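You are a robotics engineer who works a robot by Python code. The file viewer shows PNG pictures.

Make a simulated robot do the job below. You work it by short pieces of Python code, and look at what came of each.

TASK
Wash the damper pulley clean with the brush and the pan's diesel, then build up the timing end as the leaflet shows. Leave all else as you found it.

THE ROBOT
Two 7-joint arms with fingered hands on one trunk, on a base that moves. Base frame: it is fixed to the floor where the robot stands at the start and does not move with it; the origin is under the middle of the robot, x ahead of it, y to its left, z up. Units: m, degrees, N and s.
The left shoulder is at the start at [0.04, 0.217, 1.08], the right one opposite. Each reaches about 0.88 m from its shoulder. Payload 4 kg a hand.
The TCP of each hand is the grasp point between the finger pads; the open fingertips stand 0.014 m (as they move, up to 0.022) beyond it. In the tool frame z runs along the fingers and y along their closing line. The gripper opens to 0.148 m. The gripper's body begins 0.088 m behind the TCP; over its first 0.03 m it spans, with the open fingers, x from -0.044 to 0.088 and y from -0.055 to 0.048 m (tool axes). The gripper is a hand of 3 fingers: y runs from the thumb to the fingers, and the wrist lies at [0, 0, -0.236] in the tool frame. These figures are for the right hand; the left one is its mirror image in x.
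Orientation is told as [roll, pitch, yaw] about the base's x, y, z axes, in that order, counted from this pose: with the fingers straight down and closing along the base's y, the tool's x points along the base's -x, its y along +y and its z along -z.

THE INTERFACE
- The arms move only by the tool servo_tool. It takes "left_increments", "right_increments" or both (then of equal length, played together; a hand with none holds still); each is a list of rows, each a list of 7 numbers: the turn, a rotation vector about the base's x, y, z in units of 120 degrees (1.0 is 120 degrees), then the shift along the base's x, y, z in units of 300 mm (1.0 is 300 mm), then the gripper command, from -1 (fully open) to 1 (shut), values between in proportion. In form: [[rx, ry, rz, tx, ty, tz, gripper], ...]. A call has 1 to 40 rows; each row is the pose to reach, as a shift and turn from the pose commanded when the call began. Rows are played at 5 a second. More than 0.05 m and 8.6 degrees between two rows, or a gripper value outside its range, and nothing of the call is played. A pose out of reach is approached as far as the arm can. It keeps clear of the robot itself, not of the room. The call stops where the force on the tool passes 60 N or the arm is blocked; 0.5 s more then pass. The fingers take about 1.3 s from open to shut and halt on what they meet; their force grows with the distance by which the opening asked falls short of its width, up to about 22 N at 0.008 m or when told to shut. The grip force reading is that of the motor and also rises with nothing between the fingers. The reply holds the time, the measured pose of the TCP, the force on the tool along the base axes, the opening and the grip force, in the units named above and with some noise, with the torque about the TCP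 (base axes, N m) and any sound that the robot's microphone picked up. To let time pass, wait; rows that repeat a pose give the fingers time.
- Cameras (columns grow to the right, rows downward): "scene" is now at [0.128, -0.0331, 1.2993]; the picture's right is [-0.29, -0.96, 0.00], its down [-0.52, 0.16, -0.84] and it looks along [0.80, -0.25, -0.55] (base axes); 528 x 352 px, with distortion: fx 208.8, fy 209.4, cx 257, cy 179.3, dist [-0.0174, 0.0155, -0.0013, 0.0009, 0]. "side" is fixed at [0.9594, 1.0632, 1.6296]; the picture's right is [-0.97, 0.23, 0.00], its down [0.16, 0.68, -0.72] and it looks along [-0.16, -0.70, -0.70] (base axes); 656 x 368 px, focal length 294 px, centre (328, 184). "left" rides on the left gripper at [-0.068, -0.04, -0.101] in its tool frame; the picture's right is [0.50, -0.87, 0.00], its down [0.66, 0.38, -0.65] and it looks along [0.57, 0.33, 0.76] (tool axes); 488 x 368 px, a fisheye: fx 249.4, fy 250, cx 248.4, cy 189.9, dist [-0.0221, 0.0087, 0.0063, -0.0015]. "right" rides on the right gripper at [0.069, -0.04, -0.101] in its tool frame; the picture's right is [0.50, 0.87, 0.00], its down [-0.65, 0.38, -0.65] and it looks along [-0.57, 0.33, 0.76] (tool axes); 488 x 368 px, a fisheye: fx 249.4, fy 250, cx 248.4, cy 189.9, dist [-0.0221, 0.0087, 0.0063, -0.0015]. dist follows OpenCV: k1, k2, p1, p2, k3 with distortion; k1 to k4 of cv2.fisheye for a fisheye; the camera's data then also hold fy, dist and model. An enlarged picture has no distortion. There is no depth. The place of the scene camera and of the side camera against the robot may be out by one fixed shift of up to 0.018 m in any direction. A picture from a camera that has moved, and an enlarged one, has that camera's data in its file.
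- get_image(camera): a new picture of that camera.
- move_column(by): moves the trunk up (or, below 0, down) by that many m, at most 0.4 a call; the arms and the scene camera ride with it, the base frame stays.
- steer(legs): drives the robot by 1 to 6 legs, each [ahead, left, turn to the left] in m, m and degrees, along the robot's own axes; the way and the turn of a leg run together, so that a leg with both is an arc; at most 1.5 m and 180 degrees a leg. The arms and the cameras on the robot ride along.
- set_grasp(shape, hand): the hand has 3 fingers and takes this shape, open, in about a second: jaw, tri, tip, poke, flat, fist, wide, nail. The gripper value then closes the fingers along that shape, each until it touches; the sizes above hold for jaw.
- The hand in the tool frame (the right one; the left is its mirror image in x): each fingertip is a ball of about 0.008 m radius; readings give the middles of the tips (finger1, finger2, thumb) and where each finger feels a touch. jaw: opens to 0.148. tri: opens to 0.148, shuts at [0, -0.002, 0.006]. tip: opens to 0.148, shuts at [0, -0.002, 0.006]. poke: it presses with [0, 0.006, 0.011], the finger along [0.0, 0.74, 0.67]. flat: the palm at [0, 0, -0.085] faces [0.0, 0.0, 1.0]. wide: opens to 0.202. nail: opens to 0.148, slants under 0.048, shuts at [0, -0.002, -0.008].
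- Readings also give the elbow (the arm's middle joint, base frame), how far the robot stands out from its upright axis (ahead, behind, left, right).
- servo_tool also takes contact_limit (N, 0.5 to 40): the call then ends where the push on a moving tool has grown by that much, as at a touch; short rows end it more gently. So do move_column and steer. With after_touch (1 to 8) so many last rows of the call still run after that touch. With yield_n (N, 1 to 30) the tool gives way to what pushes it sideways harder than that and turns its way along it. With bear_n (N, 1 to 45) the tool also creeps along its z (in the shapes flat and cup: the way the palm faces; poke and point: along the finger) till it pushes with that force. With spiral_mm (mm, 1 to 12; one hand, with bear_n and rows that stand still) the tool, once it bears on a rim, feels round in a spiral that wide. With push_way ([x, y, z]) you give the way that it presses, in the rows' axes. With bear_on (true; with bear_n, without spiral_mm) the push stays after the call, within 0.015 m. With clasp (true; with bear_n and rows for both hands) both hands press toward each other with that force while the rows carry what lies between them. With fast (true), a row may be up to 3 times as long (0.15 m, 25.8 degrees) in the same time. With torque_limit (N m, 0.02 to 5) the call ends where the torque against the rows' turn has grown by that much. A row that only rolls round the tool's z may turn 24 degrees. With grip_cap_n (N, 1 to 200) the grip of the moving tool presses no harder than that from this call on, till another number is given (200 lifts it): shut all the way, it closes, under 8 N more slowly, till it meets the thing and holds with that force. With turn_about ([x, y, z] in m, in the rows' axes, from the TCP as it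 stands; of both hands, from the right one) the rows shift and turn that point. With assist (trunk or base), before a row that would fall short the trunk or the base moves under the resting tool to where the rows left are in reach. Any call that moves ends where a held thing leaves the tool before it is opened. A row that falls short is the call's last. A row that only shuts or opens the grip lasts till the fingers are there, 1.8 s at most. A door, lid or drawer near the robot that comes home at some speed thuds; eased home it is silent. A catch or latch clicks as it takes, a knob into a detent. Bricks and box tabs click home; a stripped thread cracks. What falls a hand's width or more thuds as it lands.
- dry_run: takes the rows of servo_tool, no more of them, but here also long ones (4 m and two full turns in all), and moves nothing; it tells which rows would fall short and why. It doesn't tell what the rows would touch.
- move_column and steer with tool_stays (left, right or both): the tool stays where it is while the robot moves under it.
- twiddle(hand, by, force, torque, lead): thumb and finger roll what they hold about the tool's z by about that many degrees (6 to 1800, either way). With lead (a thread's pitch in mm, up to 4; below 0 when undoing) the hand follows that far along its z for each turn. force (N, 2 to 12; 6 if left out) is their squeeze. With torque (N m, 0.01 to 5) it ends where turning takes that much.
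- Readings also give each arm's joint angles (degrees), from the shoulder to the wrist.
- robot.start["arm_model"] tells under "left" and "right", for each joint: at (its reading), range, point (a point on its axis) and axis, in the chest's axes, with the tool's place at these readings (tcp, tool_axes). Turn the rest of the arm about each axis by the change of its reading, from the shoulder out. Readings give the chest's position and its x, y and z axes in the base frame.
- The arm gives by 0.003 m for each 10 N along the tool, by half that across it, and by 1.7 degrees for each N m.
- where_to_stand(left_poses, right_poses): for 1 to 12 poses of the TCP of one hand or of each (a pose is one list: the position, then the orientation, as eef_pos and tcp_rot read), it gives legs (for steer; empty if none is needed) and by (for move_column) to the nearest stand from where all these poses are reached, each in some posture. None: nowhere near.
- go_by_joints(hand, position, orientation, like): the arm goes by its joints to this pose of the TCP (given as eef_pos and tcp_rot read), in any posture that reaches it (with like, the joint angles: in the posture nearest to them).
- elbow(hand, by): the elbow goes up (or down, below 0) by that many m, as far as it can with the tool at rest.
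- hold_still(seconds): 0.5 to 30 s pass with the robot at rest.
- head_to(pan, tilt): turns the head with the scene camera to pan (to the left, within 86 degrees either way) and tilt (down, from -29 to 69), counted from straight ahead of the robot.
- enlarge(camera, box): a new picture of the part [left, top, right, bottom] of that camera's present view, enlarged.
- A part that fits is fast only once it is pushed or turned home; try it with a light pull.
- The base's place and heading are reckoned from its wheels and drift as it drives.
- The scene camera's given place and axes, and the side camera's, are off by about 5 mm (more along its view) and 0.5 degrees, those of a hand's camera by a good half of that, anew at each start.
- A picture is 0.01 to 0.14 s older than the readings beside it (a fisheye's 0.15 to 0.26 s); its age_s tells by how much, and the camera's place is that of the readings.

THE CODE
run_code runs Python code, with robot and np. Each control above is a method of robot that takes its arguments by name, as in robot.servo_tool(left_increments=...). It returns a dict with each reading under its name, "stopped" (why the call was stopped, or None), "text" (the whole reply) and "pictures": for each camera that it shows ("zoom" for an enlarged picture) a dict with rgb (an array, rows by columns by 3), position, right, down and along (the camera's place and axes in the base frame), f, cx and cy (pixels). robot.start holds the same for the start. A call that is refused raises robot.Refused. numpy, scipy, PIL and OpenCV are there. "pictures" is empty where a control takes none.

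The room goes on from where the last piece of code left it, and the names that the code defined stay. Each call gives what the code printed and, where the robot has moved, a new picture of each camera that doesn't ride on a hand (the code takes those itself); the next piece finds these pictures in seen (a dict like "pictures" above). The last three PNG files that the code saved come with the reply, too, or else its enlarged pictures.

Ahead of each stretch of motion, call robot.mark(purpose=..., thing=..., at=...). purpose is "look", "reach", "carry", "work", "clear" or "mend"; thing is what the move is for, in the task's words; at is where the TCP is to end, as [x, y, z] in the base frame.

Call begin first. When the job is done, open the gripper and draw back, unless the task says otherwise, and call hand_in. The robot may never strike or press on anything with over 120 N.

Request:
begin()

```text
The code runs in /workdir/runs/start0.
t: 0.0
left_eef_pos: [0.4503, 0.037, 1.008]
left_tcp_rot: [0.0, 0.1, 0.0]
left_ft_force: [0.1, 0.4, 0.1]
left_ft_torque: [0.0, 0.01, -0.01]
left_gripper_width: 0.1478
left_gripper_force: 0.1
left_shape: jaw
left_fingertips: [[-0.0713, 0.0412, 0.0055], [0.0711, 0.0414, 0.0056], [0.0005, -0.0816, 0.0061]]
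left_joint angles: [113.9, 18.6, -92.3, 97.5, -104.0, 112.8, -47.9]
left_elbow: [0.3672, 0.3046, 1.2228]
right_eef_pos: [0.3589, -0.2746, 0.9927]
right_tcp_rot: [0.0, 0.1, 0.0]
right_ft_force: [0.0, -0.4, 0.0]
right_ft_torque: [0.03, -0.01, 0.01]
right_gripper_width: 0.1478
right_gripper_force: 0.0
right_shape: jaw
right_fingertips: [[0.0706, 0.0407, 0.006], [-0.071, 0.041, 0.0059], [-0.0004, -0.0816, 0.0057]]
right_joint angles: [101.4, 58.5, -71.8, 126.2, -121.1, 138.9, 109.1]
right_elbow: [0.2487, -0.5126, 1.1341]
trunk travel left (down, up): [-0.25, 0.256]
robot x, y, heading: [-0.0035, 0.0, -0.2]
stands out: [0.546, 0.276, 0.361, 0.584]
chest position: [0.0036, -0.0009, 1.0809]
chest axes: [[1.0, 0.0, -0.0042], [0.0, 1.0, 0.0012], [0.0042, -0.0012, 1.0]]
head pan, tilt: [-17.1, 32.8]
at 0 s; pictures: scene, side
```

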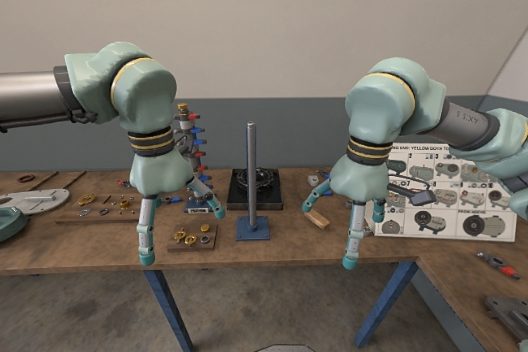

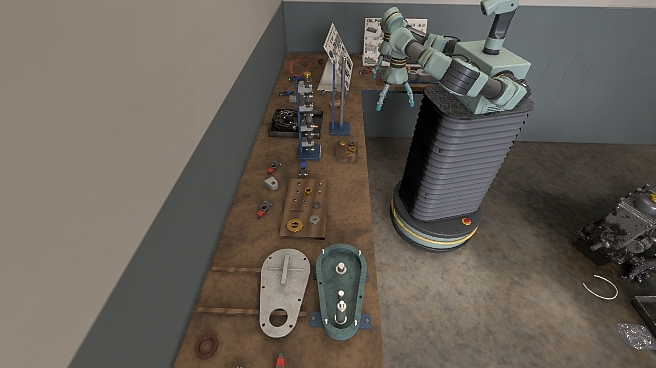

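```python
from PIL import Image
print(robot.start.keys())
for k,v in robot.start.items():
    if k not in ('pictures','text'): print(k, v)
print({k:{kk:vv for kk,vv in v.items() if kk!='rgb'} for k,v in robot.start['pictures'].items()})
def save(p,name,scale=1):
    im=Image.fromarray(p['rgb'] if isinstance(p,dict) else p)
    if scale!=1: im=im.resize((int(im.width*scale),int(im.height*scale)),Image.LANCZOS)
    im.save(name)
r=robot.enlarge(camera='scene',box=[360,130,528,250]); print(r['text']); z=r['pictures']['zoom']; print(z['rgb'].shape); save(z,'a.png')
r=robot.enlarge(camera='side',box=[240,230,400,350]); save(r['pictures']['zoom'],'b.png')
r=robot.enlarge(camera='side',box=[240,130,400,250]); save(r['pictures']['zoom'],'c.png')
```

```text
dict_keys(['stopped', 'text', 't', 'left_eef_pos', 'left_tcp_rot', 'left_ft_force', 'left_ft_torque', 'left_gripper_width', 'left_gripper_force', 'left_shape', 'left_fingertips', 'left_joint angles', 'left_elbow', 'right_eef_pos', 'right_tcp_rot', 'right_ft_force', 'right_ft_torque', 'right_gripper_width', 'right_gripper_force', 'right_shape', 'right_fingertips', 'right_joint angles', 'right_elbow', 'trunk travel left (down, up)', 'robot x, y, heading', 'stands out', 'chest position', 'chest axes', 'head pan, tilt', 'pictures', 'arm_model'])
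stopped None
t 0.0
left_eef_pos [0.4503, 0.037, 1.008]
left_tcp_rot [0.0, 0.1, 0.0]
left_ft_force [0.1, 0.4, 0.1]
left_ft_torque [0.0, 0.01, -0.01]
left_gripper_width 0.1478
left_gripper_force 0.1
left_shape jaw
left_fingertips [[-0.0713, 0.0412, 0.0055], [0.0711, 0.0414, 0.0056], [0.0005, -0.0816, 0.0061]]
left_joint angles [113.9, 18.6, -92.3, 97.5, -104.0, 112.8, -47.9]
left_elbow [0.3672, 0.3046, 1.2228]
right_eef_pos [0.3589, -0.2746, 0.9927]
right_tcp_rot [0.0, 0.1, 0.0]
right_ft_force [0.0, -0.4, 0.0]
right_ft_torque [0.03, -0.01, 0.01]
right_gripper_width 0.1478
right_gripper_force 0.0
right_shape jaw
right_fingertips [[0.0706, 0.0407, 0.006], [-0.071, 0.041, 0.0059], [-0.0004, -0.0816, 0.0057]]
right_joint angles [101.4, 58.5, -71.8, 126.2, -121.1, 138.9, 109.1]
right_elbow [0.2487, -0.5126, 1.1341]
trunk travel left (down, up) [-0.25, 0.256]
robot x, y, heading [-0.0035, 0.0, -0.2]
stands out [0.546, 0.276, 0.361, 0.584]
chest position [0.0036, -0.0009, 1.0809]
chest axes [[1.0, 0.0, -0.0042], [0.0, 1.0, 0.0012], [0.0042, -0.0012, 1.0]]
head pan, tilt [-17.1, 32.8]
arm_model {'left': {'at': [113.86, 18.57, -92.3, 97.51, -104.03, 112.77, -47.95], 'range': [[-66.0, 170.0], [-23.0, 147.0], [-147.0, 147.0], [2.0, 144.0], [-164.0, 164.0], [-164.0, 164.0], [-172.0, 172.0]], 'point': [[0.0354, 0.1477, 0.0008], [0.0354, 0.2179, 0.0007], [0.1303, 0.2528, 0.0431], [0.3607, 0.3058, 0.1448], [0.4047, 0.2244, 0.1605], [0.4408, 0.0392, 0.1686], [0.4412, 0.0391, 0.1136]], 'axis': [[0.0, -1.0, 0.0012], [-0.4083, 0.0011, 0.9129], [-0.8653, -0.3189, -0.3867], [0.3963, 0.037, -0.9174], [-0.191, 0.9806, -0.043], [0.5757, 0.6442, 0.5035], [-0.0075, 0.0016, 1.0]], 'slides': [False, False, False, False, False, False, False], 'tcp': [0.4426, 0.0388, -0.0671], 'tool_axes': [[-1.0, -0.0009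, -0.0075], [-0.0008, 1.0, -0.0016], [0.0075, -0.0016, -1.0]]}, 'right': {'at': [101.38, 58.49, -71.81, 126.18, -121.14, 138.86, 109.11], 'range': [[-66.0, 170.0], [-23.0, 147.0], [-147.0, 147.0], [2.0, 144.0], [-164.0, 164.0], [-164.0, 164.0], [-172.0, 172.0]], 'point': [[0.0354, -0.1451, 0.0011], [0.0354, -0.2153, 0.0012], [0.0915, -0.3087, 0.0129], [0.2444, -0.5117, 0.0541], [0.2953, -0.4431, 0.0931], [0.3496, -0.2723, 0.1526], [0.35, -0.2724, 0.0976]], 'axis': [[0.0, -1.0, 0.0012], [0.2015, -0.0012, -0.9795], [0.5119, -0.8524, 0.1063], [-0.4521, -0.1621, 0.8771], [0.2874, 0.9044, 0.3152], [-0.2797, 0.8174, -0.5036], [0.0075, -0.0016, -1.0]], 'slides': [False, False, False, False, False, False, False], 'tcp': [0.3514, -0.2727, -0.0831], 'tool_axes': [[-1.0, 0.0, -0.0075], [0.0, 1.0, -0.0016], [0.0075, -0.0016, -1.0]]}}
{'scene': {'position': array([ 0.128 , -0.0331,  1.2993]), 'right': array([-2.938e-01, -9.559e-01,  1.000e-04]), 'down': array([-0.5213,  0.1602, -0.8382]), 'along': array([ 0.8012, -0.2463, -0.5453]), 'f': 208.8, 'cx': 257.0, 'cy': 179.3, 'fy': 209.4, 'dist': array([-0.0174,  0.0155, -0.0013,  0.0009,  0.    ]), 'model': 'radial', 'age_s': 0.037}, 'right': {'position': array([ 0.2909, -0.3143,  1.0925]), 'right': array([-0.5002,  0.8659,  0.0013]), 'down': array([0.6564, 0.3781, 0.6528]), 'along': array([ 0.5648,  0.3274, -0.7575]), 'f': 249.4, 'cx': 248.4, 'cy': 189.9, 'fy': 250.0, 'dist': array([-0.0221,  0.0087,  0.0063, -0.0015]), 'model': 'fisheye', 'age_s': 0.236}, 'left': {'position': array([ 0.5202, -0.0025,  1.1102]), 'right': array([-0.4986, -0.8668, -0.0011]), 'down': array([-0.6558,  0.3763,  0.6544]), 'along': array([-0.5669,  0.327 , -0.7561]), 'f': 249.4, 'cx': 248.4, 'cy': 189.9, 'fy': 250.0, 'dist': array([-0.0221,  0.0087,  0.0063, -0.0015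]), 'model': 'fisheye', 'age_s': 0.184}, 'side': {'position': array([0.9594, 1.0632, 1.6296]), 'right': array([-0.9739,  0.2271,  0.    ]), 'down': array([ 0.1587,  0.6806, -0.7152]), 'along': array([-0.1625, -0.6965, -0.6989]), 'f': 294.0, 'cx': 328.0, 'cy': 184.0, 'age_s': 0.053}}
2.95 times; it has an f, cx and cy of its own
(354, 528, 3)
at 0 s; pictures: a.png, b.png, c.png
```

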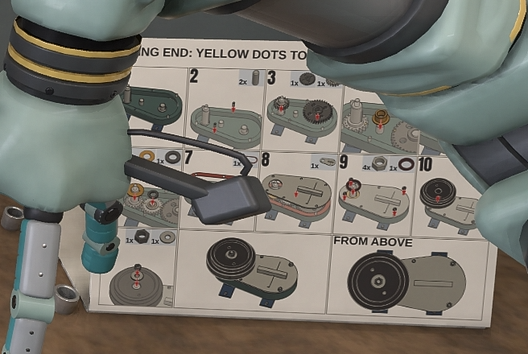

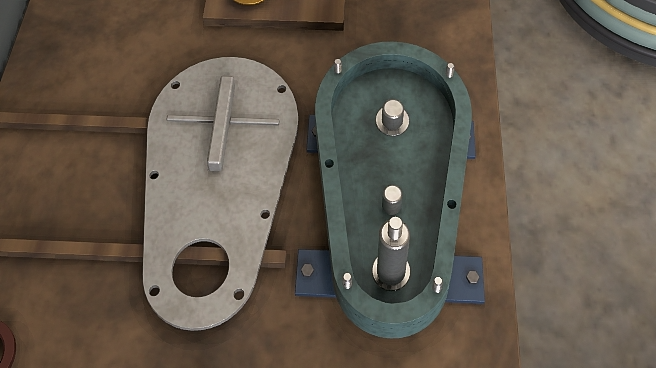

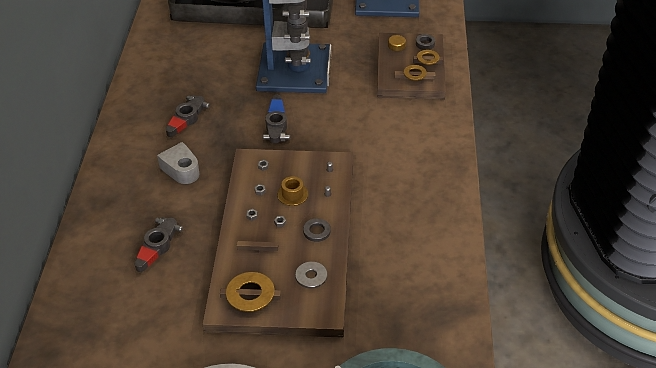

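```python
for c in ['left','right']:
    r=robot.get_image(camera=c); save(r['pictures'][c],c+'.png',2)
r=robot.enlarge(camera='side',box=[260,10,440,150]); save(r['pictures']['zoom'],'c.png',1.5)
```

```text
at 0 s; pictures: left.png, right.png, c.png
```

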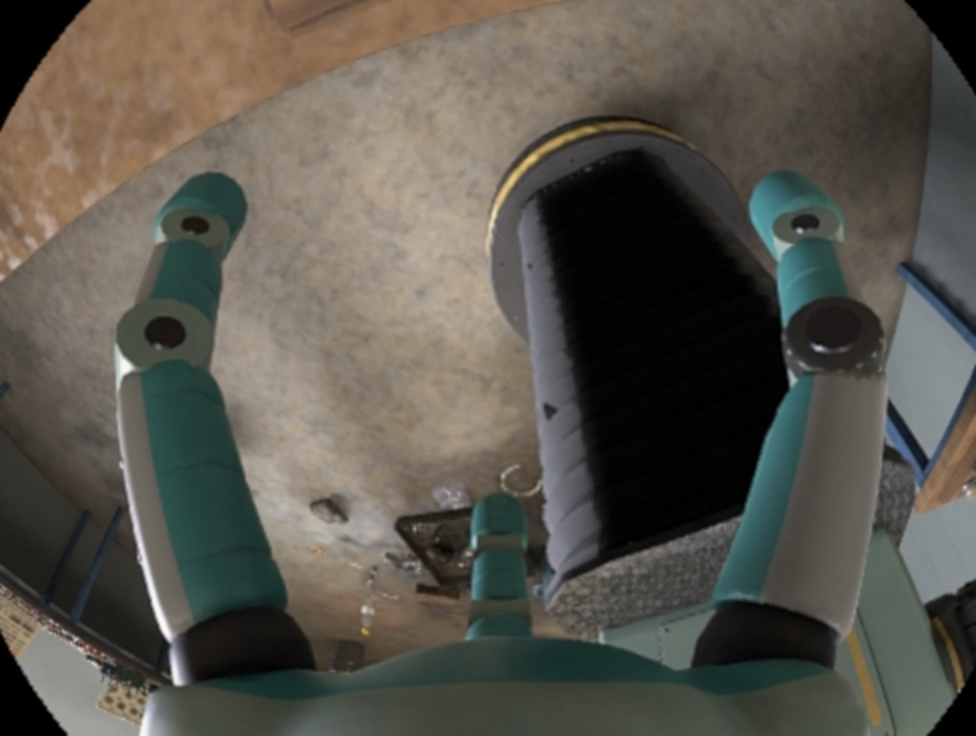

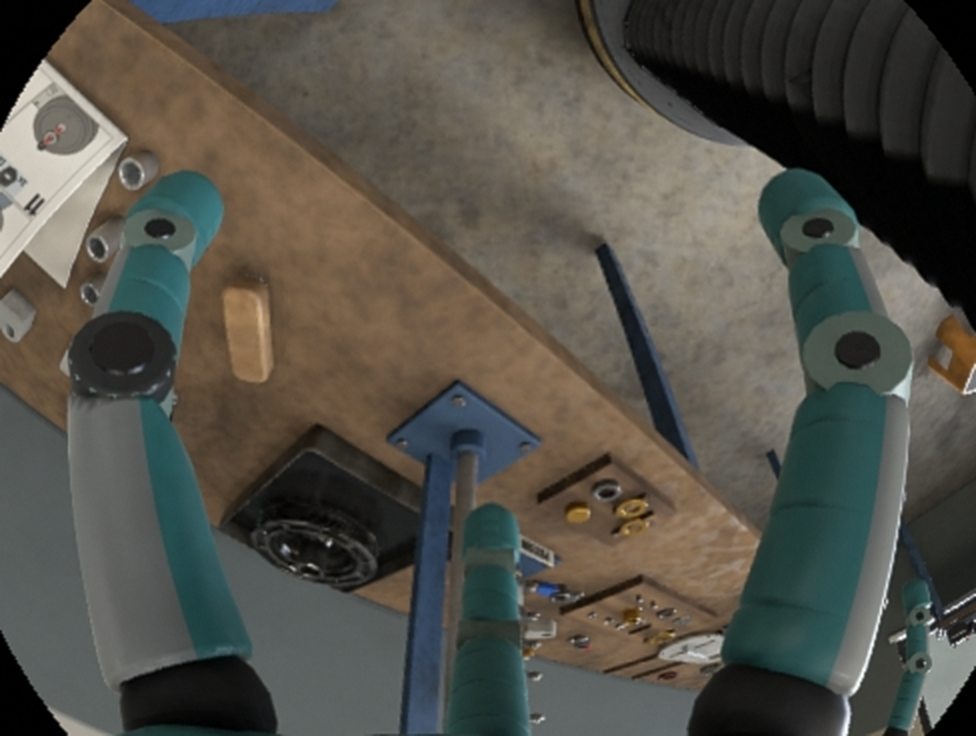

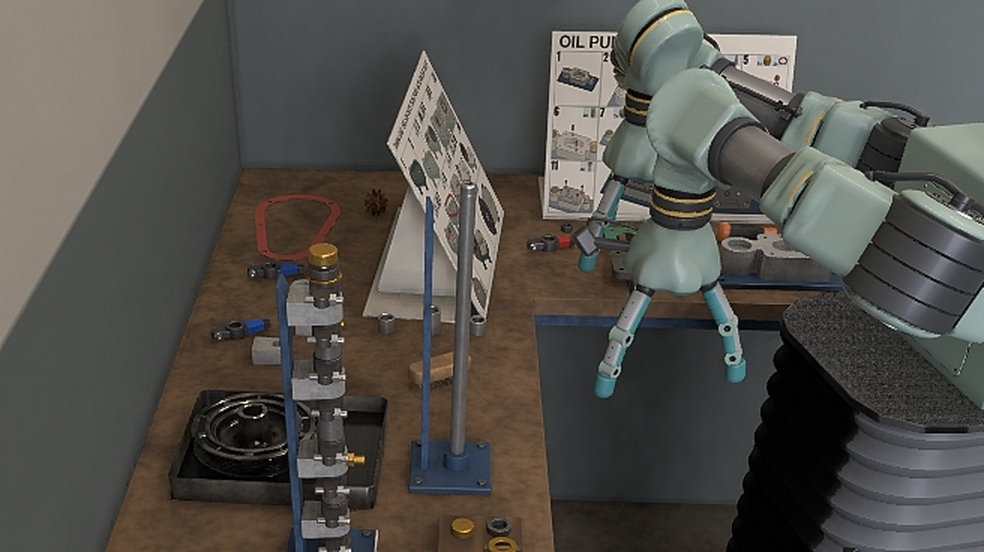

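```python
r=robot.enlarge(camera='scene',box=[200,130,350,250]); save(r['pictures']['zoom'],'a.png',1.5)
r=robot.enlarge(camera='scene',box=[0,150,160,260]); save(r['pictures']['zoom'],'b.png',1.5)
r=robot.enlarge(camera='side',box=[160,260,360,368]); save(r['pictures']['zoom'],'c.png',1.5)
```

```text
at 0 s; pictures: a.png, b.png, c.png
```

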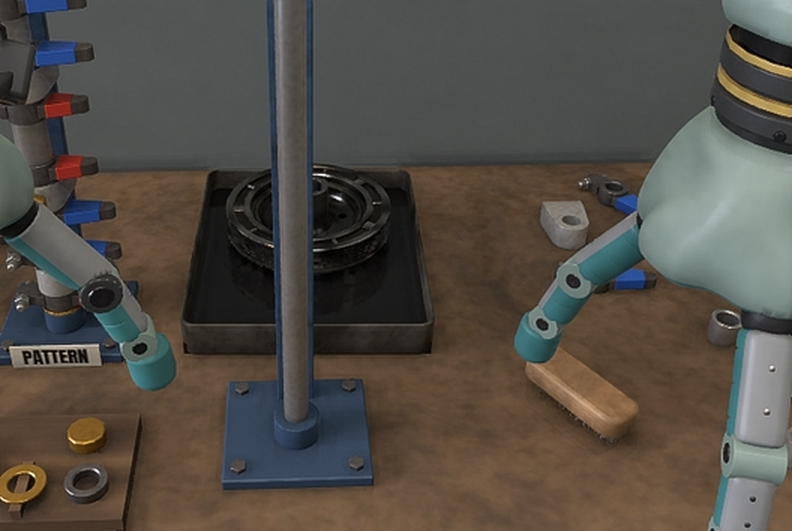

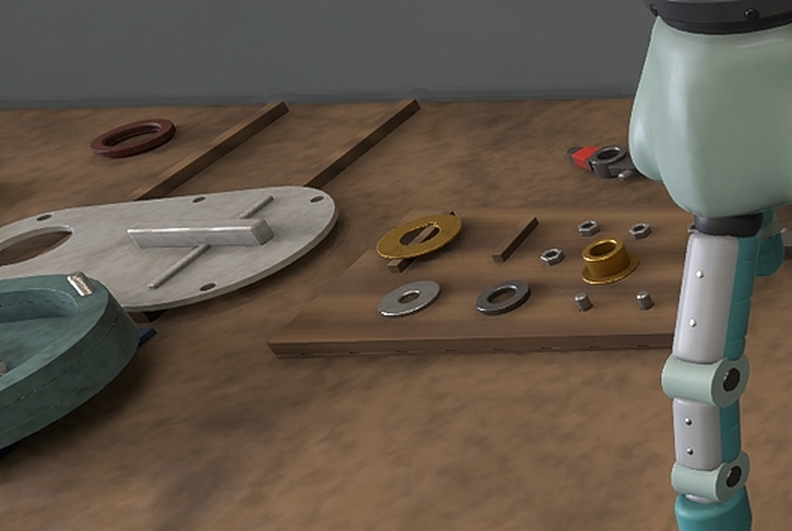

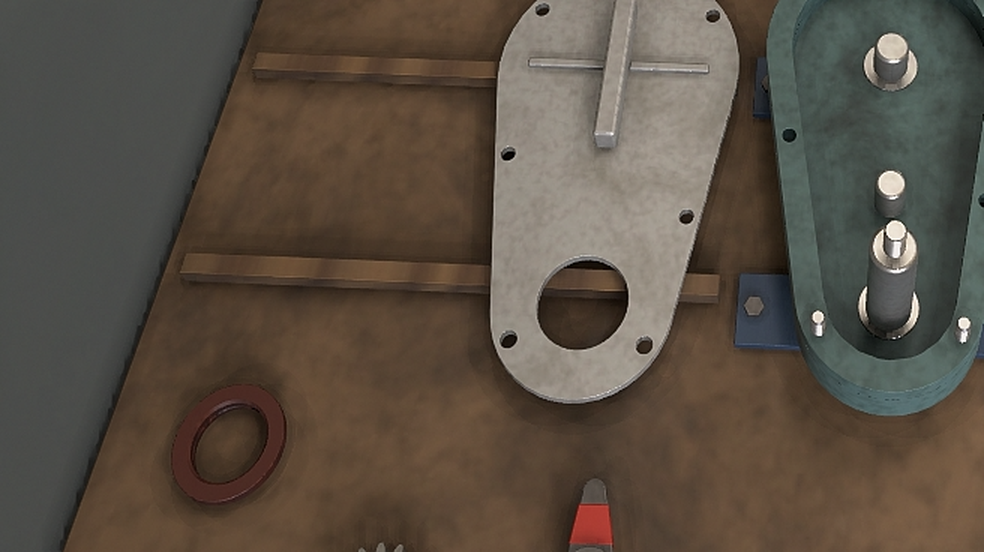

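```python
import cv2, time, pickle
from scipy.spatial.transform import Rotation as Rot
np.set_printoptions(precision=4,suppress=True,linewidth=150)
def Kof(p): return np.array([[p['f'],0,p['cx']],[0,p.get('fy',p['f']),p['cy']],[0,0,1.]])
def Rof(p): return np.array([p['right'],p['down'],p['along']],float)
def ray(p,u,v):
    pt=np.array([[[u,v]]],float)
    m=p.get('model')
    if m=='fisheye':
        x=(u-p['cx'])/p['f']; y=(v-p['cy'])/p.get('fy',p['f']); td=np.hypot(x,y); k=p['dist']; th=td
        for _ in range(20): th=td/(1+k[0]*th**2+k[1]*th**4+k[2]*th**6+k[3]*th**8)
        d=np.array([np.sin(th)*x/max(td,1e-9),np.sin(th)*y/max(td,1e-9),np.cos(th)])
    elif m=='radial':
        x,y=cv2.undistortPoints(pt,Kof(p),np.array(p['dist'],float))[0,0]; d=np.array([x,y,1.])
    else:
        d=np.array([(u-p['cx'])/p['f'],(v-p['cy'])/p.get('fy',p['f']),1.])
    d=Rof(p).T@d
    return np.array(p['position'],float), d/np.linalg.norm(d)
def proj(p,P):
    P=np.atleast_2d(np.array(P,float)); c=(P-np.array(p['position']))@Rof(p).T
    m=p.get('model'); fy=p.get('fy',p['f'])
    if m=='fisheye':
        r=np.hypot(c[:,0],c[:,1]); th=np.arctan2(r,c[:,2]); k=p['dist']
        td=th*(1+k[0]*th**2+k[1]*th**4+k[2]*th**6+k[3]*th**8)
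        x=c[:,0]/np.maximum(r,1e-9)*td; y=c[:,1]/np.maximum(r,1e-9)*td
    else:
        x=c[:,0]/c[:,2]; y=c[:,1]/c[:,2]
        if m=='radial':
            k1,k2,p1,p2,k3=p['dist']; r2=x*x+y*y; f=1+k1*r2+k2*r2**2+k3*r2**3
            x,y=x*f+2*p1*x*y+p2*(r2+2*x*x), y*f+p1*(r2+2*y*y)+2*p2*x*y
    o=np.stack([x*p['f']+p['cx'],y*fy+p['cy']],1)
    return o if len(o)>1 else o[0]
def onz(p,u,v,z):
    o,d=ray(p,u,v); return o+d*(z-o[2])/d[2]
def tri(*obs):
    A=np.zeros((3,3)); b=np.zeros(3); rs=[ray(*o) for o in obs]
    for o,d in rs:
        M=np.eye(3)-np.outer(d,d); A+=M; b+=M@o
    P=np.linalg.solve(A,b)
    return P,[round(float(np.linalg.norm(np.cross(P-o,d))),4) for o,d in rs]
S0=robot.start['pictures']['scene']; D0=robot.start['pictures']['side']
def zoom(cam,box,name=None,scale=1):
    z=robot.enlarge(camera=cam,box=[int(b) for b in box])['pictures']['zoom']
    if name: save(z,name,scale)
    return z
za=zoom('scene',[200,130,350,250]); zb=zoom('scene',[0,150,160,260]); zc=zoom('side',[240,130,400,250]); zd=zoom('side',[260,10,440,150]); ze=zoom('side',[240,230,400,350])
print({k:v for k,v in za.items() if k!='rgb'})
print('brass cap',tri((za,86/1.5,432/1.5),(zc,397,41)))
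print('washer',tri((zb,408/1.5,297/1.5),(zc,311,273)))
print('board corner',tri((zb,268/1.5,343/1.5),(zc,344,329)))
print('pole top',tri((S0,251,124),(zd,469/1.5,186/1.5)))
print('pulley hub',tri((za,312/1.5,187/1.5),(zd,254/1.5,412/1.5)))
print('brush',tri((za,582/1.5,385/1.5),(zd,440/1.5,365/1.5)))
```

```text
{'position': array([ 0.128 , -0.0331,  1.2993]), 'right': array([-0.2938, -0.9559,  0.0001]), 'down': array([-0.5213,  0.1602, -0.8382]), 'along': array([ 0.8012, -0.2463, -0.5453]), 'f': 615.4, 'cx': 210.9, 'cy': 145.1, 'age_s': 0.037}
brass cap (array([ 0.6376, -0.0137,  0.7997]), [0.0008, 0.0008])
washer (array([0.8529, 0.3972, 0.7931]), [0.0018, 0.0018])
board corner (array([0.8323, 0.4793, 0.7877]), [0.0008, 0.0008])
pole top (array([ 0.6019, -0.1641,  1.1384]), [0.0012, 0.0012])
pulley hub (array([ 0.8511, -0.2513,  0.8437]), [0.0008, 0.0008])
brush (array([ 0.5708, -0.3837,  0.8039]), [0.0007, 0.0007])
at 0 s; pictures: 013_zoom.png, 014_zoom.png, 015_zoom.png
```

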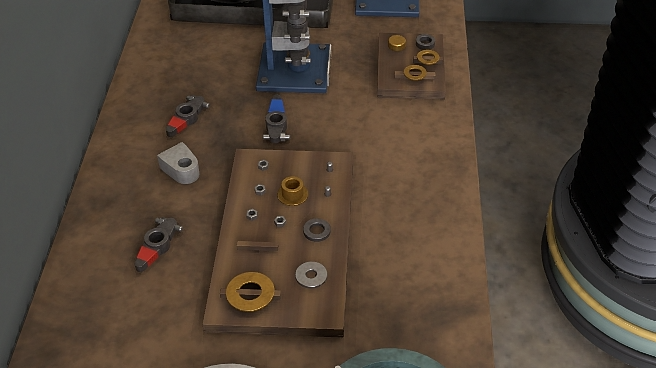

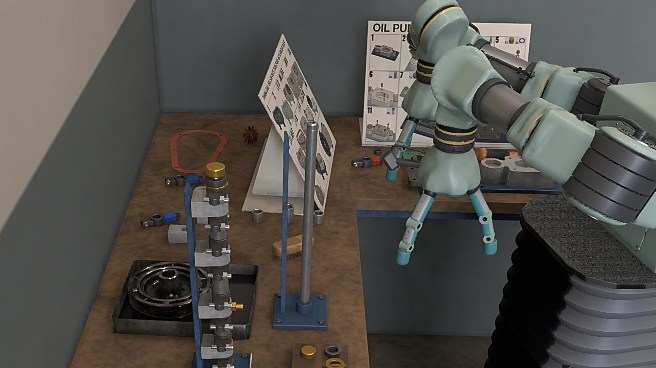

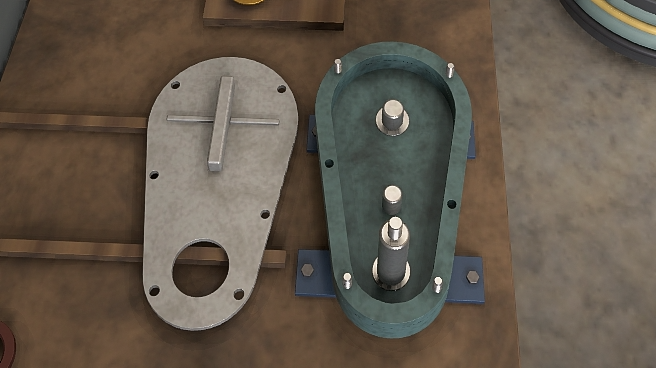

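```python
def ortho(p,x0,x1,y0,y1,z,res=0.002,grid=0.1,name=None,ang=0,org=(0,0)):
    # picture: up = +x, left = +y
    xs=np.arange(x1,x0,-res); ys=np.arange(y1,y0,-res)
    X,Y=np.meshgrid(xs,ys,indexing='ij')
    c,s=np.cos(np.radians(ang)),np.sin(np.radians(ang))
    P=np.stack([org[0]+c*X.ravel()-s*Y.ravel(),org[1]+s*X.ravel()+c*Y.ravel(),np.full(X.size,z)],1)
    uv=proj(p,P).reshape(X.shape+(2,)).astype(np.float32)
    front=((P-np.array(p['position']))@np.array(p['along'])).reshape(X.shape)>-0.0
    im=cv2.remap(np.ascontiguousarray(p['rgb']),uv[...,0],uv[...,1],cv2.INTER_CUBIC)
    im[~front]=0
    if grid:
        ov=im.copy()
        for x in np.arange(np.ceil(x0/grid)*grid,x1,grid):
            r=int(round((x1-x)/res)); cv2.line(ov,(0,r),(im.shape[1],r),(0,255,255),1); 
        for y in np.arange(np.ceil(y0/grid)*grid,y1,grid):
            r=int(round((y1-y)/res)); cv2.line(ov,(r,0),(r,im.shape[0]),(0,255,255),1); 
        im=cv2.addWeighted(ov,0.25,im,0.75,0)
        for x in np.arange(np.ceil(x0/grid)*grid,x1,grid):
            r=int(round((x1-x)/res)); cv2.putText(im,'%.3g'%round(x,4),(0,r-2),0,0.35,(255,255,0),1)
        for y in np.arange(np.ceil(y0/grid)*grid,y1,grid):
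            r=int(round((y1-y)/res)); cv2.putText(im,'%.3g'%round(y,4),(r+2,10),0,0.35,(255,255,0),1)
    if name: Image.fromarray(im).save(name)
    return im
ortho(D0,-0.5,1.5,-1.3,1.2,0.78,name='a.png');
ortho(S0,-0.5,1.5,-1.3,1.2,0.78,name='b.png');
```

```text
at 0 s; pictures: a.png, b.png
```

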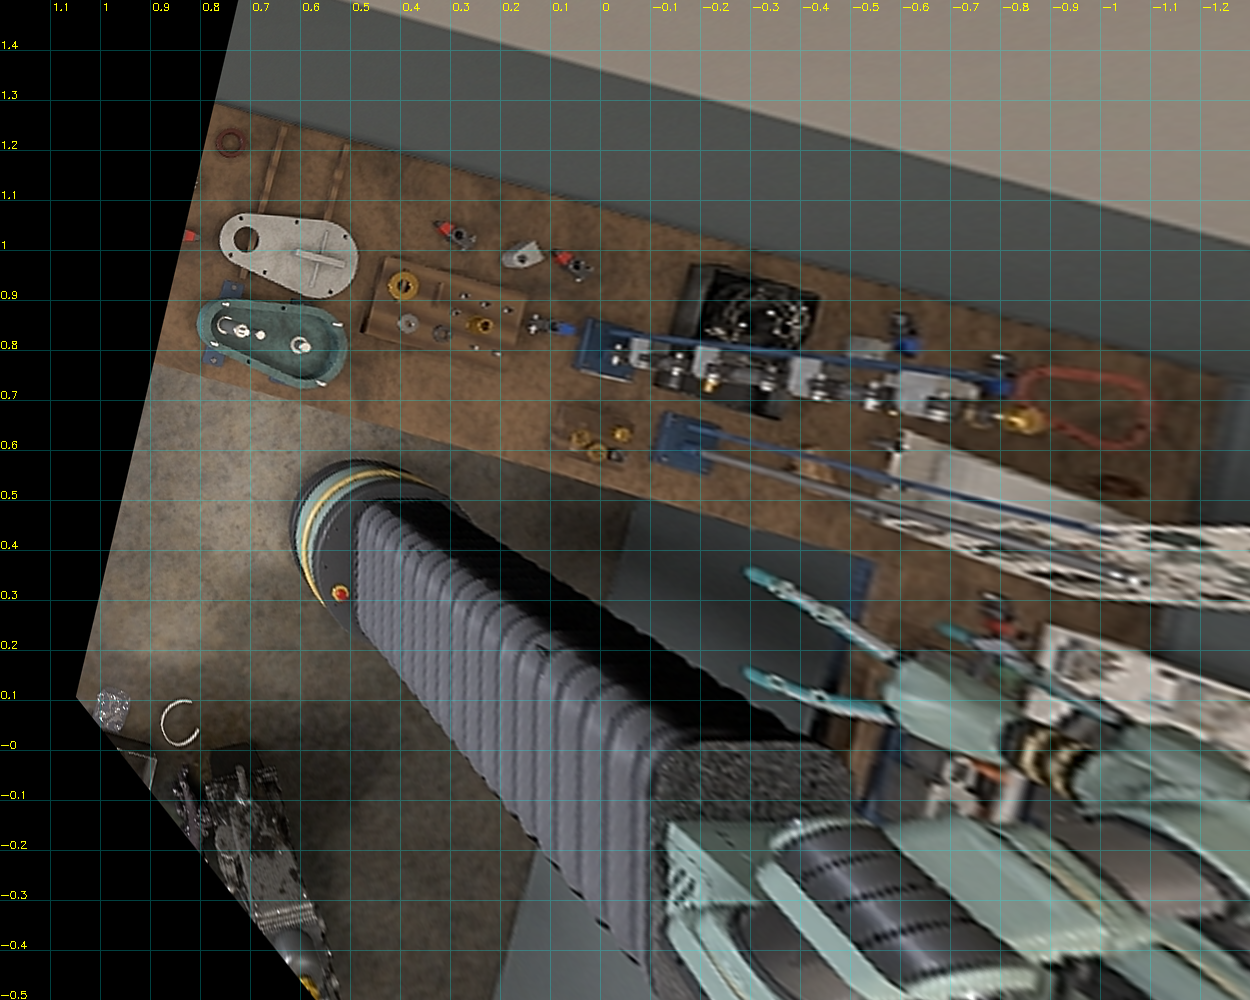

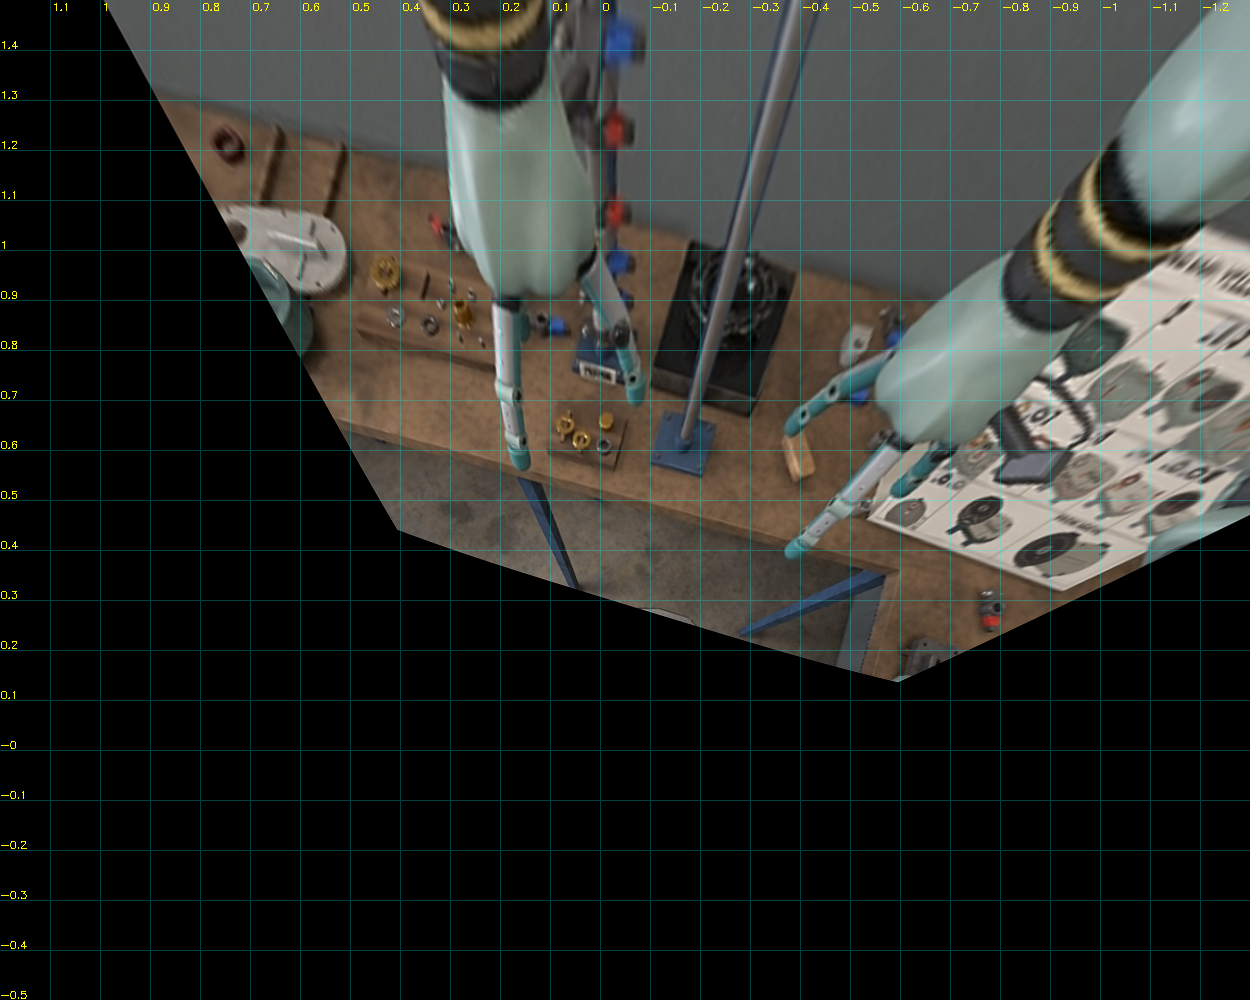

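```python
z1=zoom('scene',[222,160,288,204],'a.png',2)
z2=zoom('side',[280,100,340,140],'b.png',1.5)
z3=zoom('right',[100,200,230,310],'c.png',2)
```

```text
at 0 s; pictures: a.png, b.png, c.png
```

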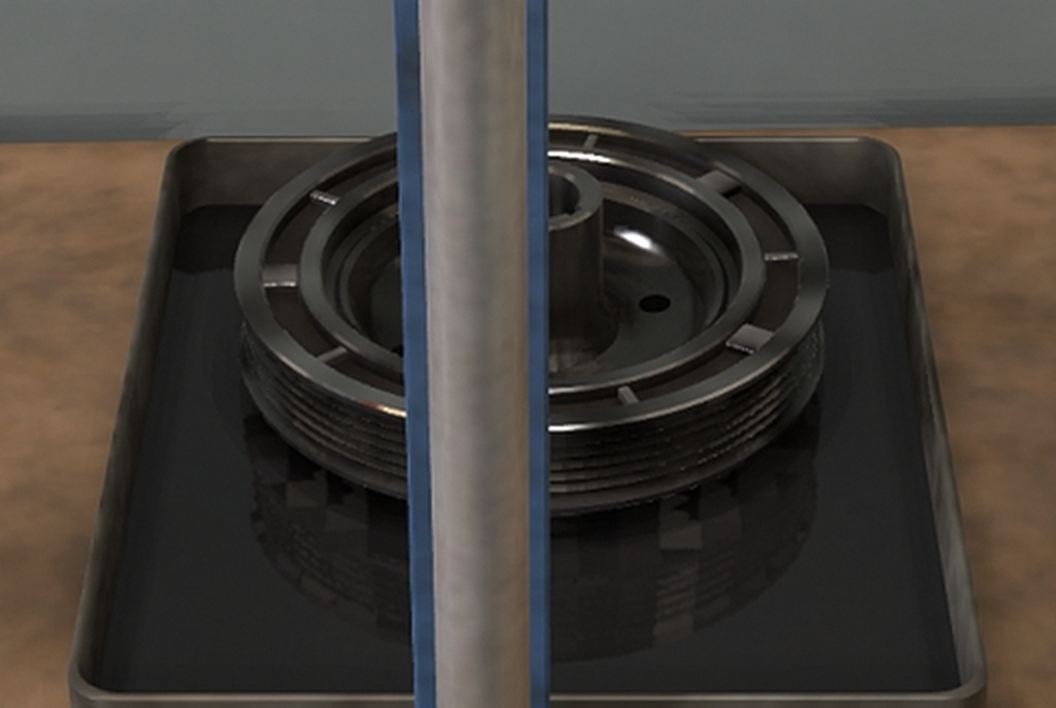

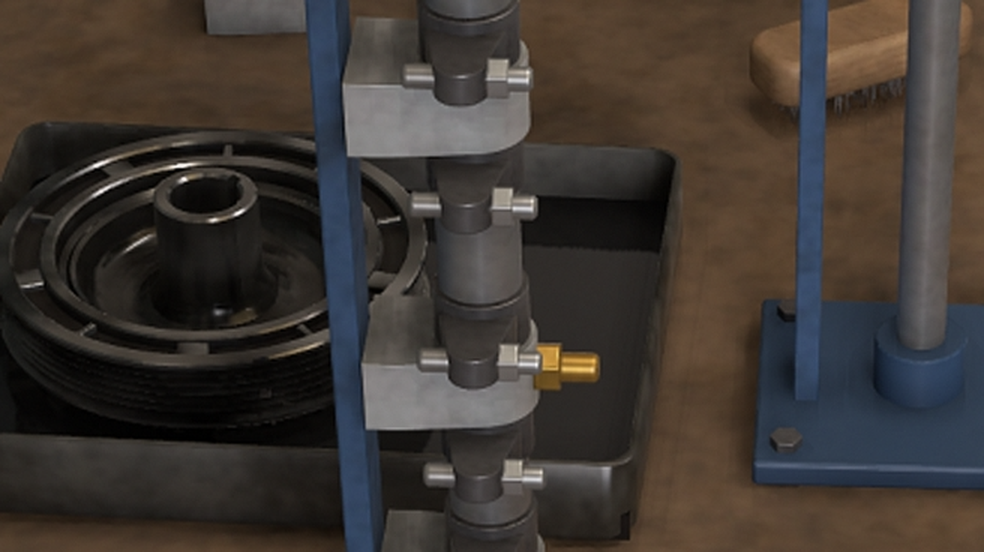

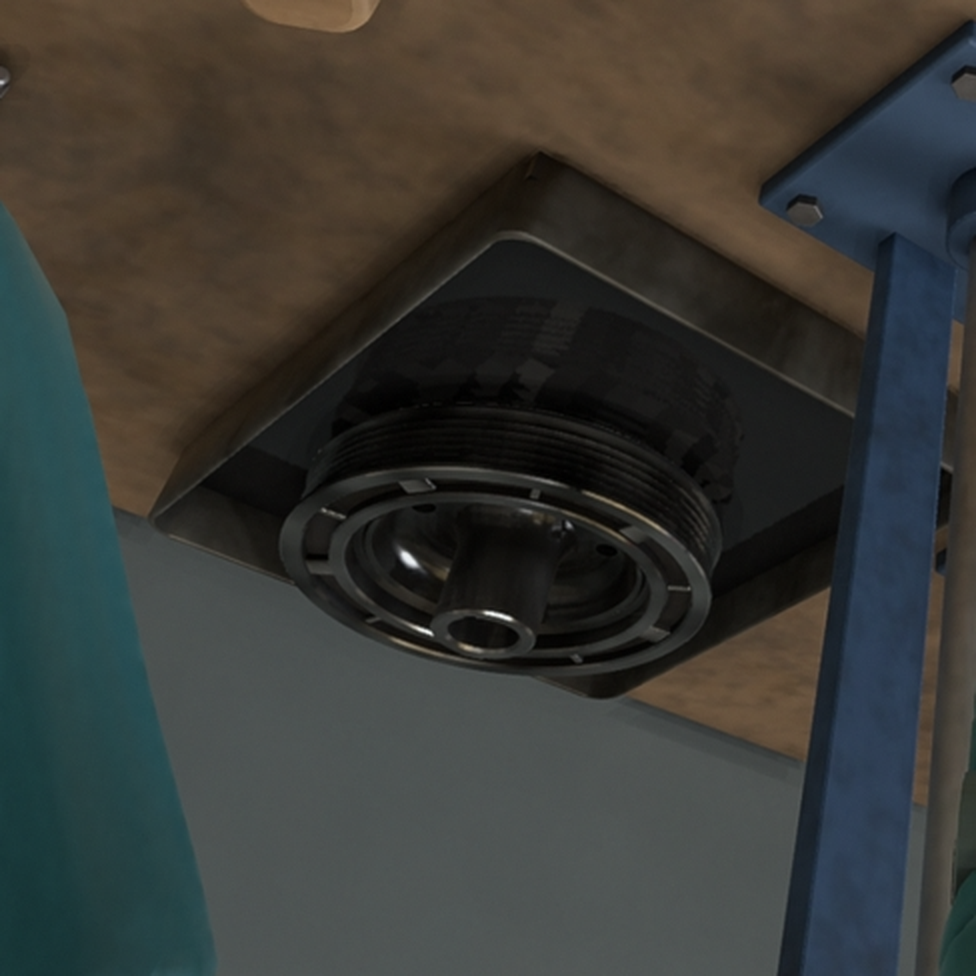

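```python
R0=np.diag([-1.,1,-1])
def Rt(rpy): return Rot.from_euler('xyz',rpy,degrees=True).as_matrix()@R0
def rpy_of(R): return Rot.from_matrix(R@R0).as_euler('xyz',degrees=True)
ST=dict(robot.start)
GR={'left':-1.,'right':-1.}
LOG=[]
def upd(r):
    for k,v in r.items():
        if k not in('pictures',): ST[k]=v
    return r
def pos(h): return np.array(ST[h+'_eef_pos'],float)
def ori(h): return Rt(ST[h+'_tcp_rot'])
def brief(r,hs=('left','right')):
    s='t=%.1f stop=%s'%(r.get('t',-1),r.get('stopped'))
    for h in hs:
        if h+'_eef_pos' in r: s+='\n %s p=%s rot=%s F=%s T=%s w=%s gf=%s el=%s'%(h,r[h+'_eef_pos'],r[h+'_tcp_rot'],r[h+'_ft_force'],r[h+'_ft_torque'],r[h+'_gripper_width'],r[h+'_gripper_force'],r.get(h+'_elbow'))
    known=('t:','left_','right_','trunk travel','robot x','stands out','chest ','head pan')
    ex=[l for l in r['text'].split('\n') if not l.startswith(known) or 'touch' in l.split(':')[0] or 'mean' in l]
    if ex: s+='\n  '+' | '.join(ex)
    print(s)
BA=-15.0
def B(u,v,z=None):
    c,s=np.cos(np.radians(BA)),np.sin(np.radians(BA))
    return np.array([c*u-s*v,s*u+c*v]+([] if z is None else [z]))
def UV(P):
    c,s=np.cos(np.radians(BA)),np.sin(np.radians(BA))
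    return np.array([c*P[0]+s*P[1],-s*P[0]+c*P[1]]+list(P[2:]))
def row_to(h,P,R,g):
    return list(Rot.from_matrix(R@ori(h).T).as_rotvec(degrees=True)/120)+list((np.array(P)-pos(h))/0.3)+[float(g)]
r=robot.dry_run(right_increments=[row_to('right',[0.33,-0.25,0.80],Rt([0,0,0]),-1)])
print(r)
# bench edges and legs
for nm,(p,u,v) in {'edgeL':(D0,383,366),'edgeR':(D0,362,90),'backL':(D0,174,366),'backR':(D0,286,54)}.items(): print(nm,onz(p,u,v,0.78),UV(onz(p,u,v,0.78)))
```

```text
{'stopped': None, 'text': 'every row is in reach\nright fingertips at the last pose, as now bent (base frame): [[0.259, -0.208, 0.795], [0.401, -0.208, 0.795], [0.33, -0.331, 0.795]]', 'every row is in reach': '', 'right fingertips at the last pose, as now bent (base frame)': [[0.259, -0.208, 0.795], [0.401, -0.208, 0.795], [0.33, -0.331, 0.795]], 'pictures': {}}
edgeL [0.776 0.89  0.78 ] [0.5192 1.0605 0.78  ]
edgeR [ 0.3706 -0.5409  0.78  ] [ 0.498  -0.4266  0.78  ]
backL [1.2912 0.7699 0.78  ] [1.048  1.0778 0.78  ]
backR [ 0.7517 -1.2234  0.78  ] [ 1.0427 -0.9872  0.78  ]
at 0 s; pictures: scene, side
```

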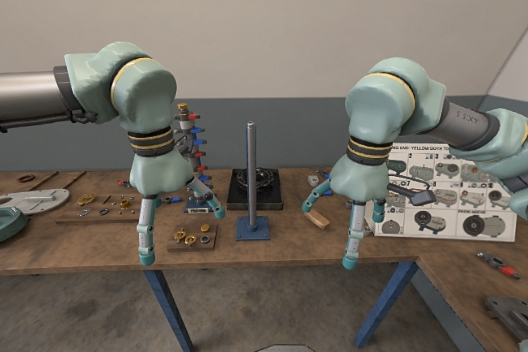

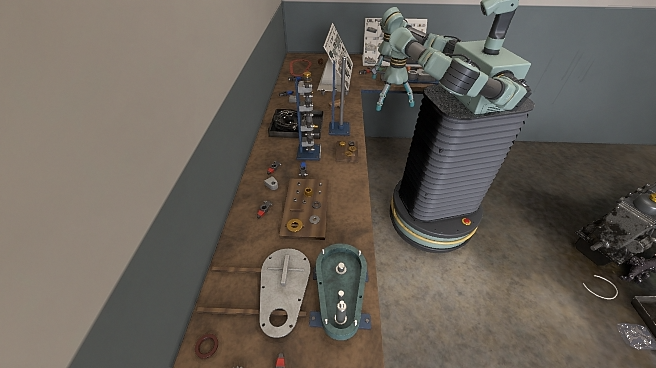

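```python
BA=-15.5
robot.mark(purpose='look',thing='timing end leaflet',at=[0.06,-0.45,0.99])
r=upd(robot.steer(legs=[[0,0,-42]])); brief(r); print(r['robot x, y, heading'])
p=robot.get_image(camera='scene')['pictures']['scene']; S1=p
save(p,'a.png',2)
```

```text
t=2.2 stop=None
 left p=[0.3652, -0.2663, 1.0081] rot=[0.3, 0.2, -40.6] F=[0.5, 0.0, 0.3] T=[0.0, 0.01, 0.0] w=0.1478 gf=0.1 el=[0.4763, -0.0084, 1.2243]
 right p=[0.0932, -0.4418, 0.9927] rot=[0.1, 0.1, -40.7] F=[0.1, 0.9, 0.4] T=[0.03, 0.03, -0.02] w=0.1478 gf=0.0 el=[-0.1437, -0.5525, 1.1316]
[0.0002, -0.0016, -40.7]
at 2 s; pictures: scene, side, a.png
```

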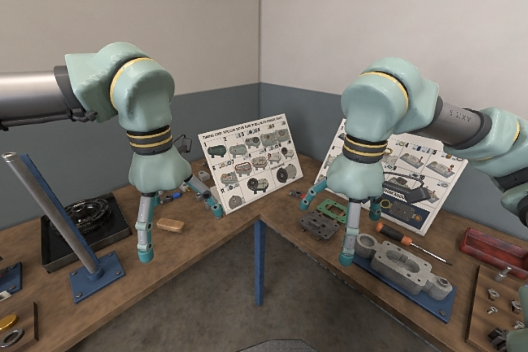

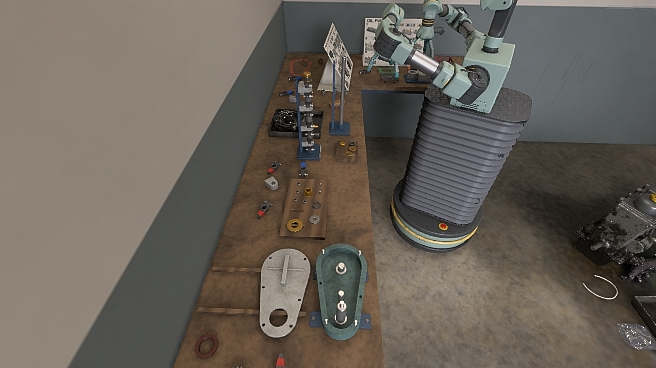

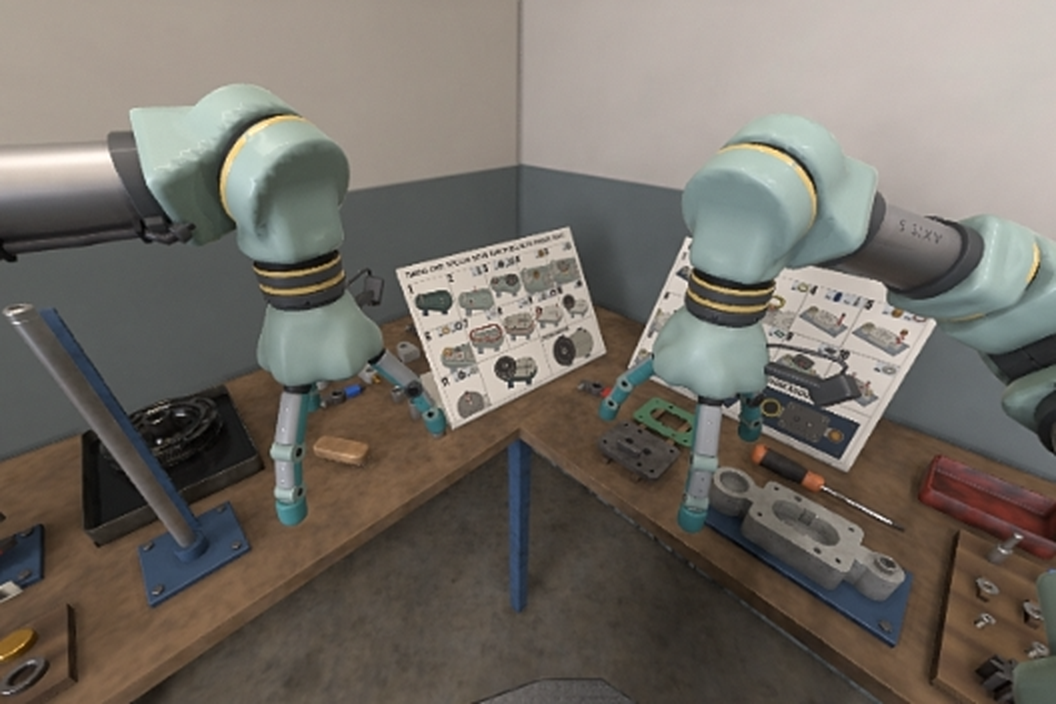

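```python
zs=[zoom('scene',b) for b in ([192,118,262,170],[240,108,310,160],[205,165,275,217],[245,145,315,197])]
print([z['f'] for z in zs],zs[0]['rgb'].shape)
cor=[(198.3,134.3),(285,113.3),(303.5,176.5),(225.5,214.5)]
Pbl=onz(S1,*cor[3],0.79); Pbr=onz(S1,*cor[2],0.79)
print(UV(Pbl),UV(Pbr))
# homography: leaflet -> ray directions
def rectify(zs,cor,p,W=2100,H=1500):
    d=np.array([ray(p,*c)[1] for c in cor]); n=d@Rof(p).T; n=(n[:,:2]/n[:,2:]).astype(np.float32)
    Hm=cv2.getPerspectiveTransform(np.float32([[0,0],[W,0],[W,H],[0,H]]),n)
    X,Y=np.meshgrid(np.arange(W),np.arange(H)); q=cv2.perspectiveTransform(np.stack([X,Y],-1).astype(np.float32),Hm)
    D=np.concatenate([q,np.ones((H,W,1))],-1).reshape(-1,3)@Rof(p)+np.array(p['position'])
    acc=np.zeros((H,W,3)); ws=np.zeros((H,W,1))
    for z in zs:
        uv=proj(z,D).reshape(H,W,2).astype(np.float32); h,w=z['rgb'].shape[:2]
        m=((uv[...,0]>2)&(uv[...,0]<w-3)&(uv[...,1]>2)&(uv[...,1]<h-3))[...,None]
        acc+=cv2.remap(np.ascontiguousarray(z['rgb']),uv[...,0],uv[...,1],cv2.INTER_CUBIC)*m; ws+=m
    return (acc/np.maximum(ws,1)).astype(np.uint8)
L=rectify(zs,cor,S1); Image.fromarray(L).save('leaflet.png')
Image.fromarray(L[:1050,:1300]).save('a.png'); Image.fromarray(L[:1050,800:]).save('b.png')
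```

```text
[1423.7, 1423.7, 1423.7, 1426.0] (354, 528, 3)
[ 0.5868 -0.3742  0.79  ] [ 0.5553 -0.784   0.79  ]
at 2 s; pictures: a.png, b.png
```

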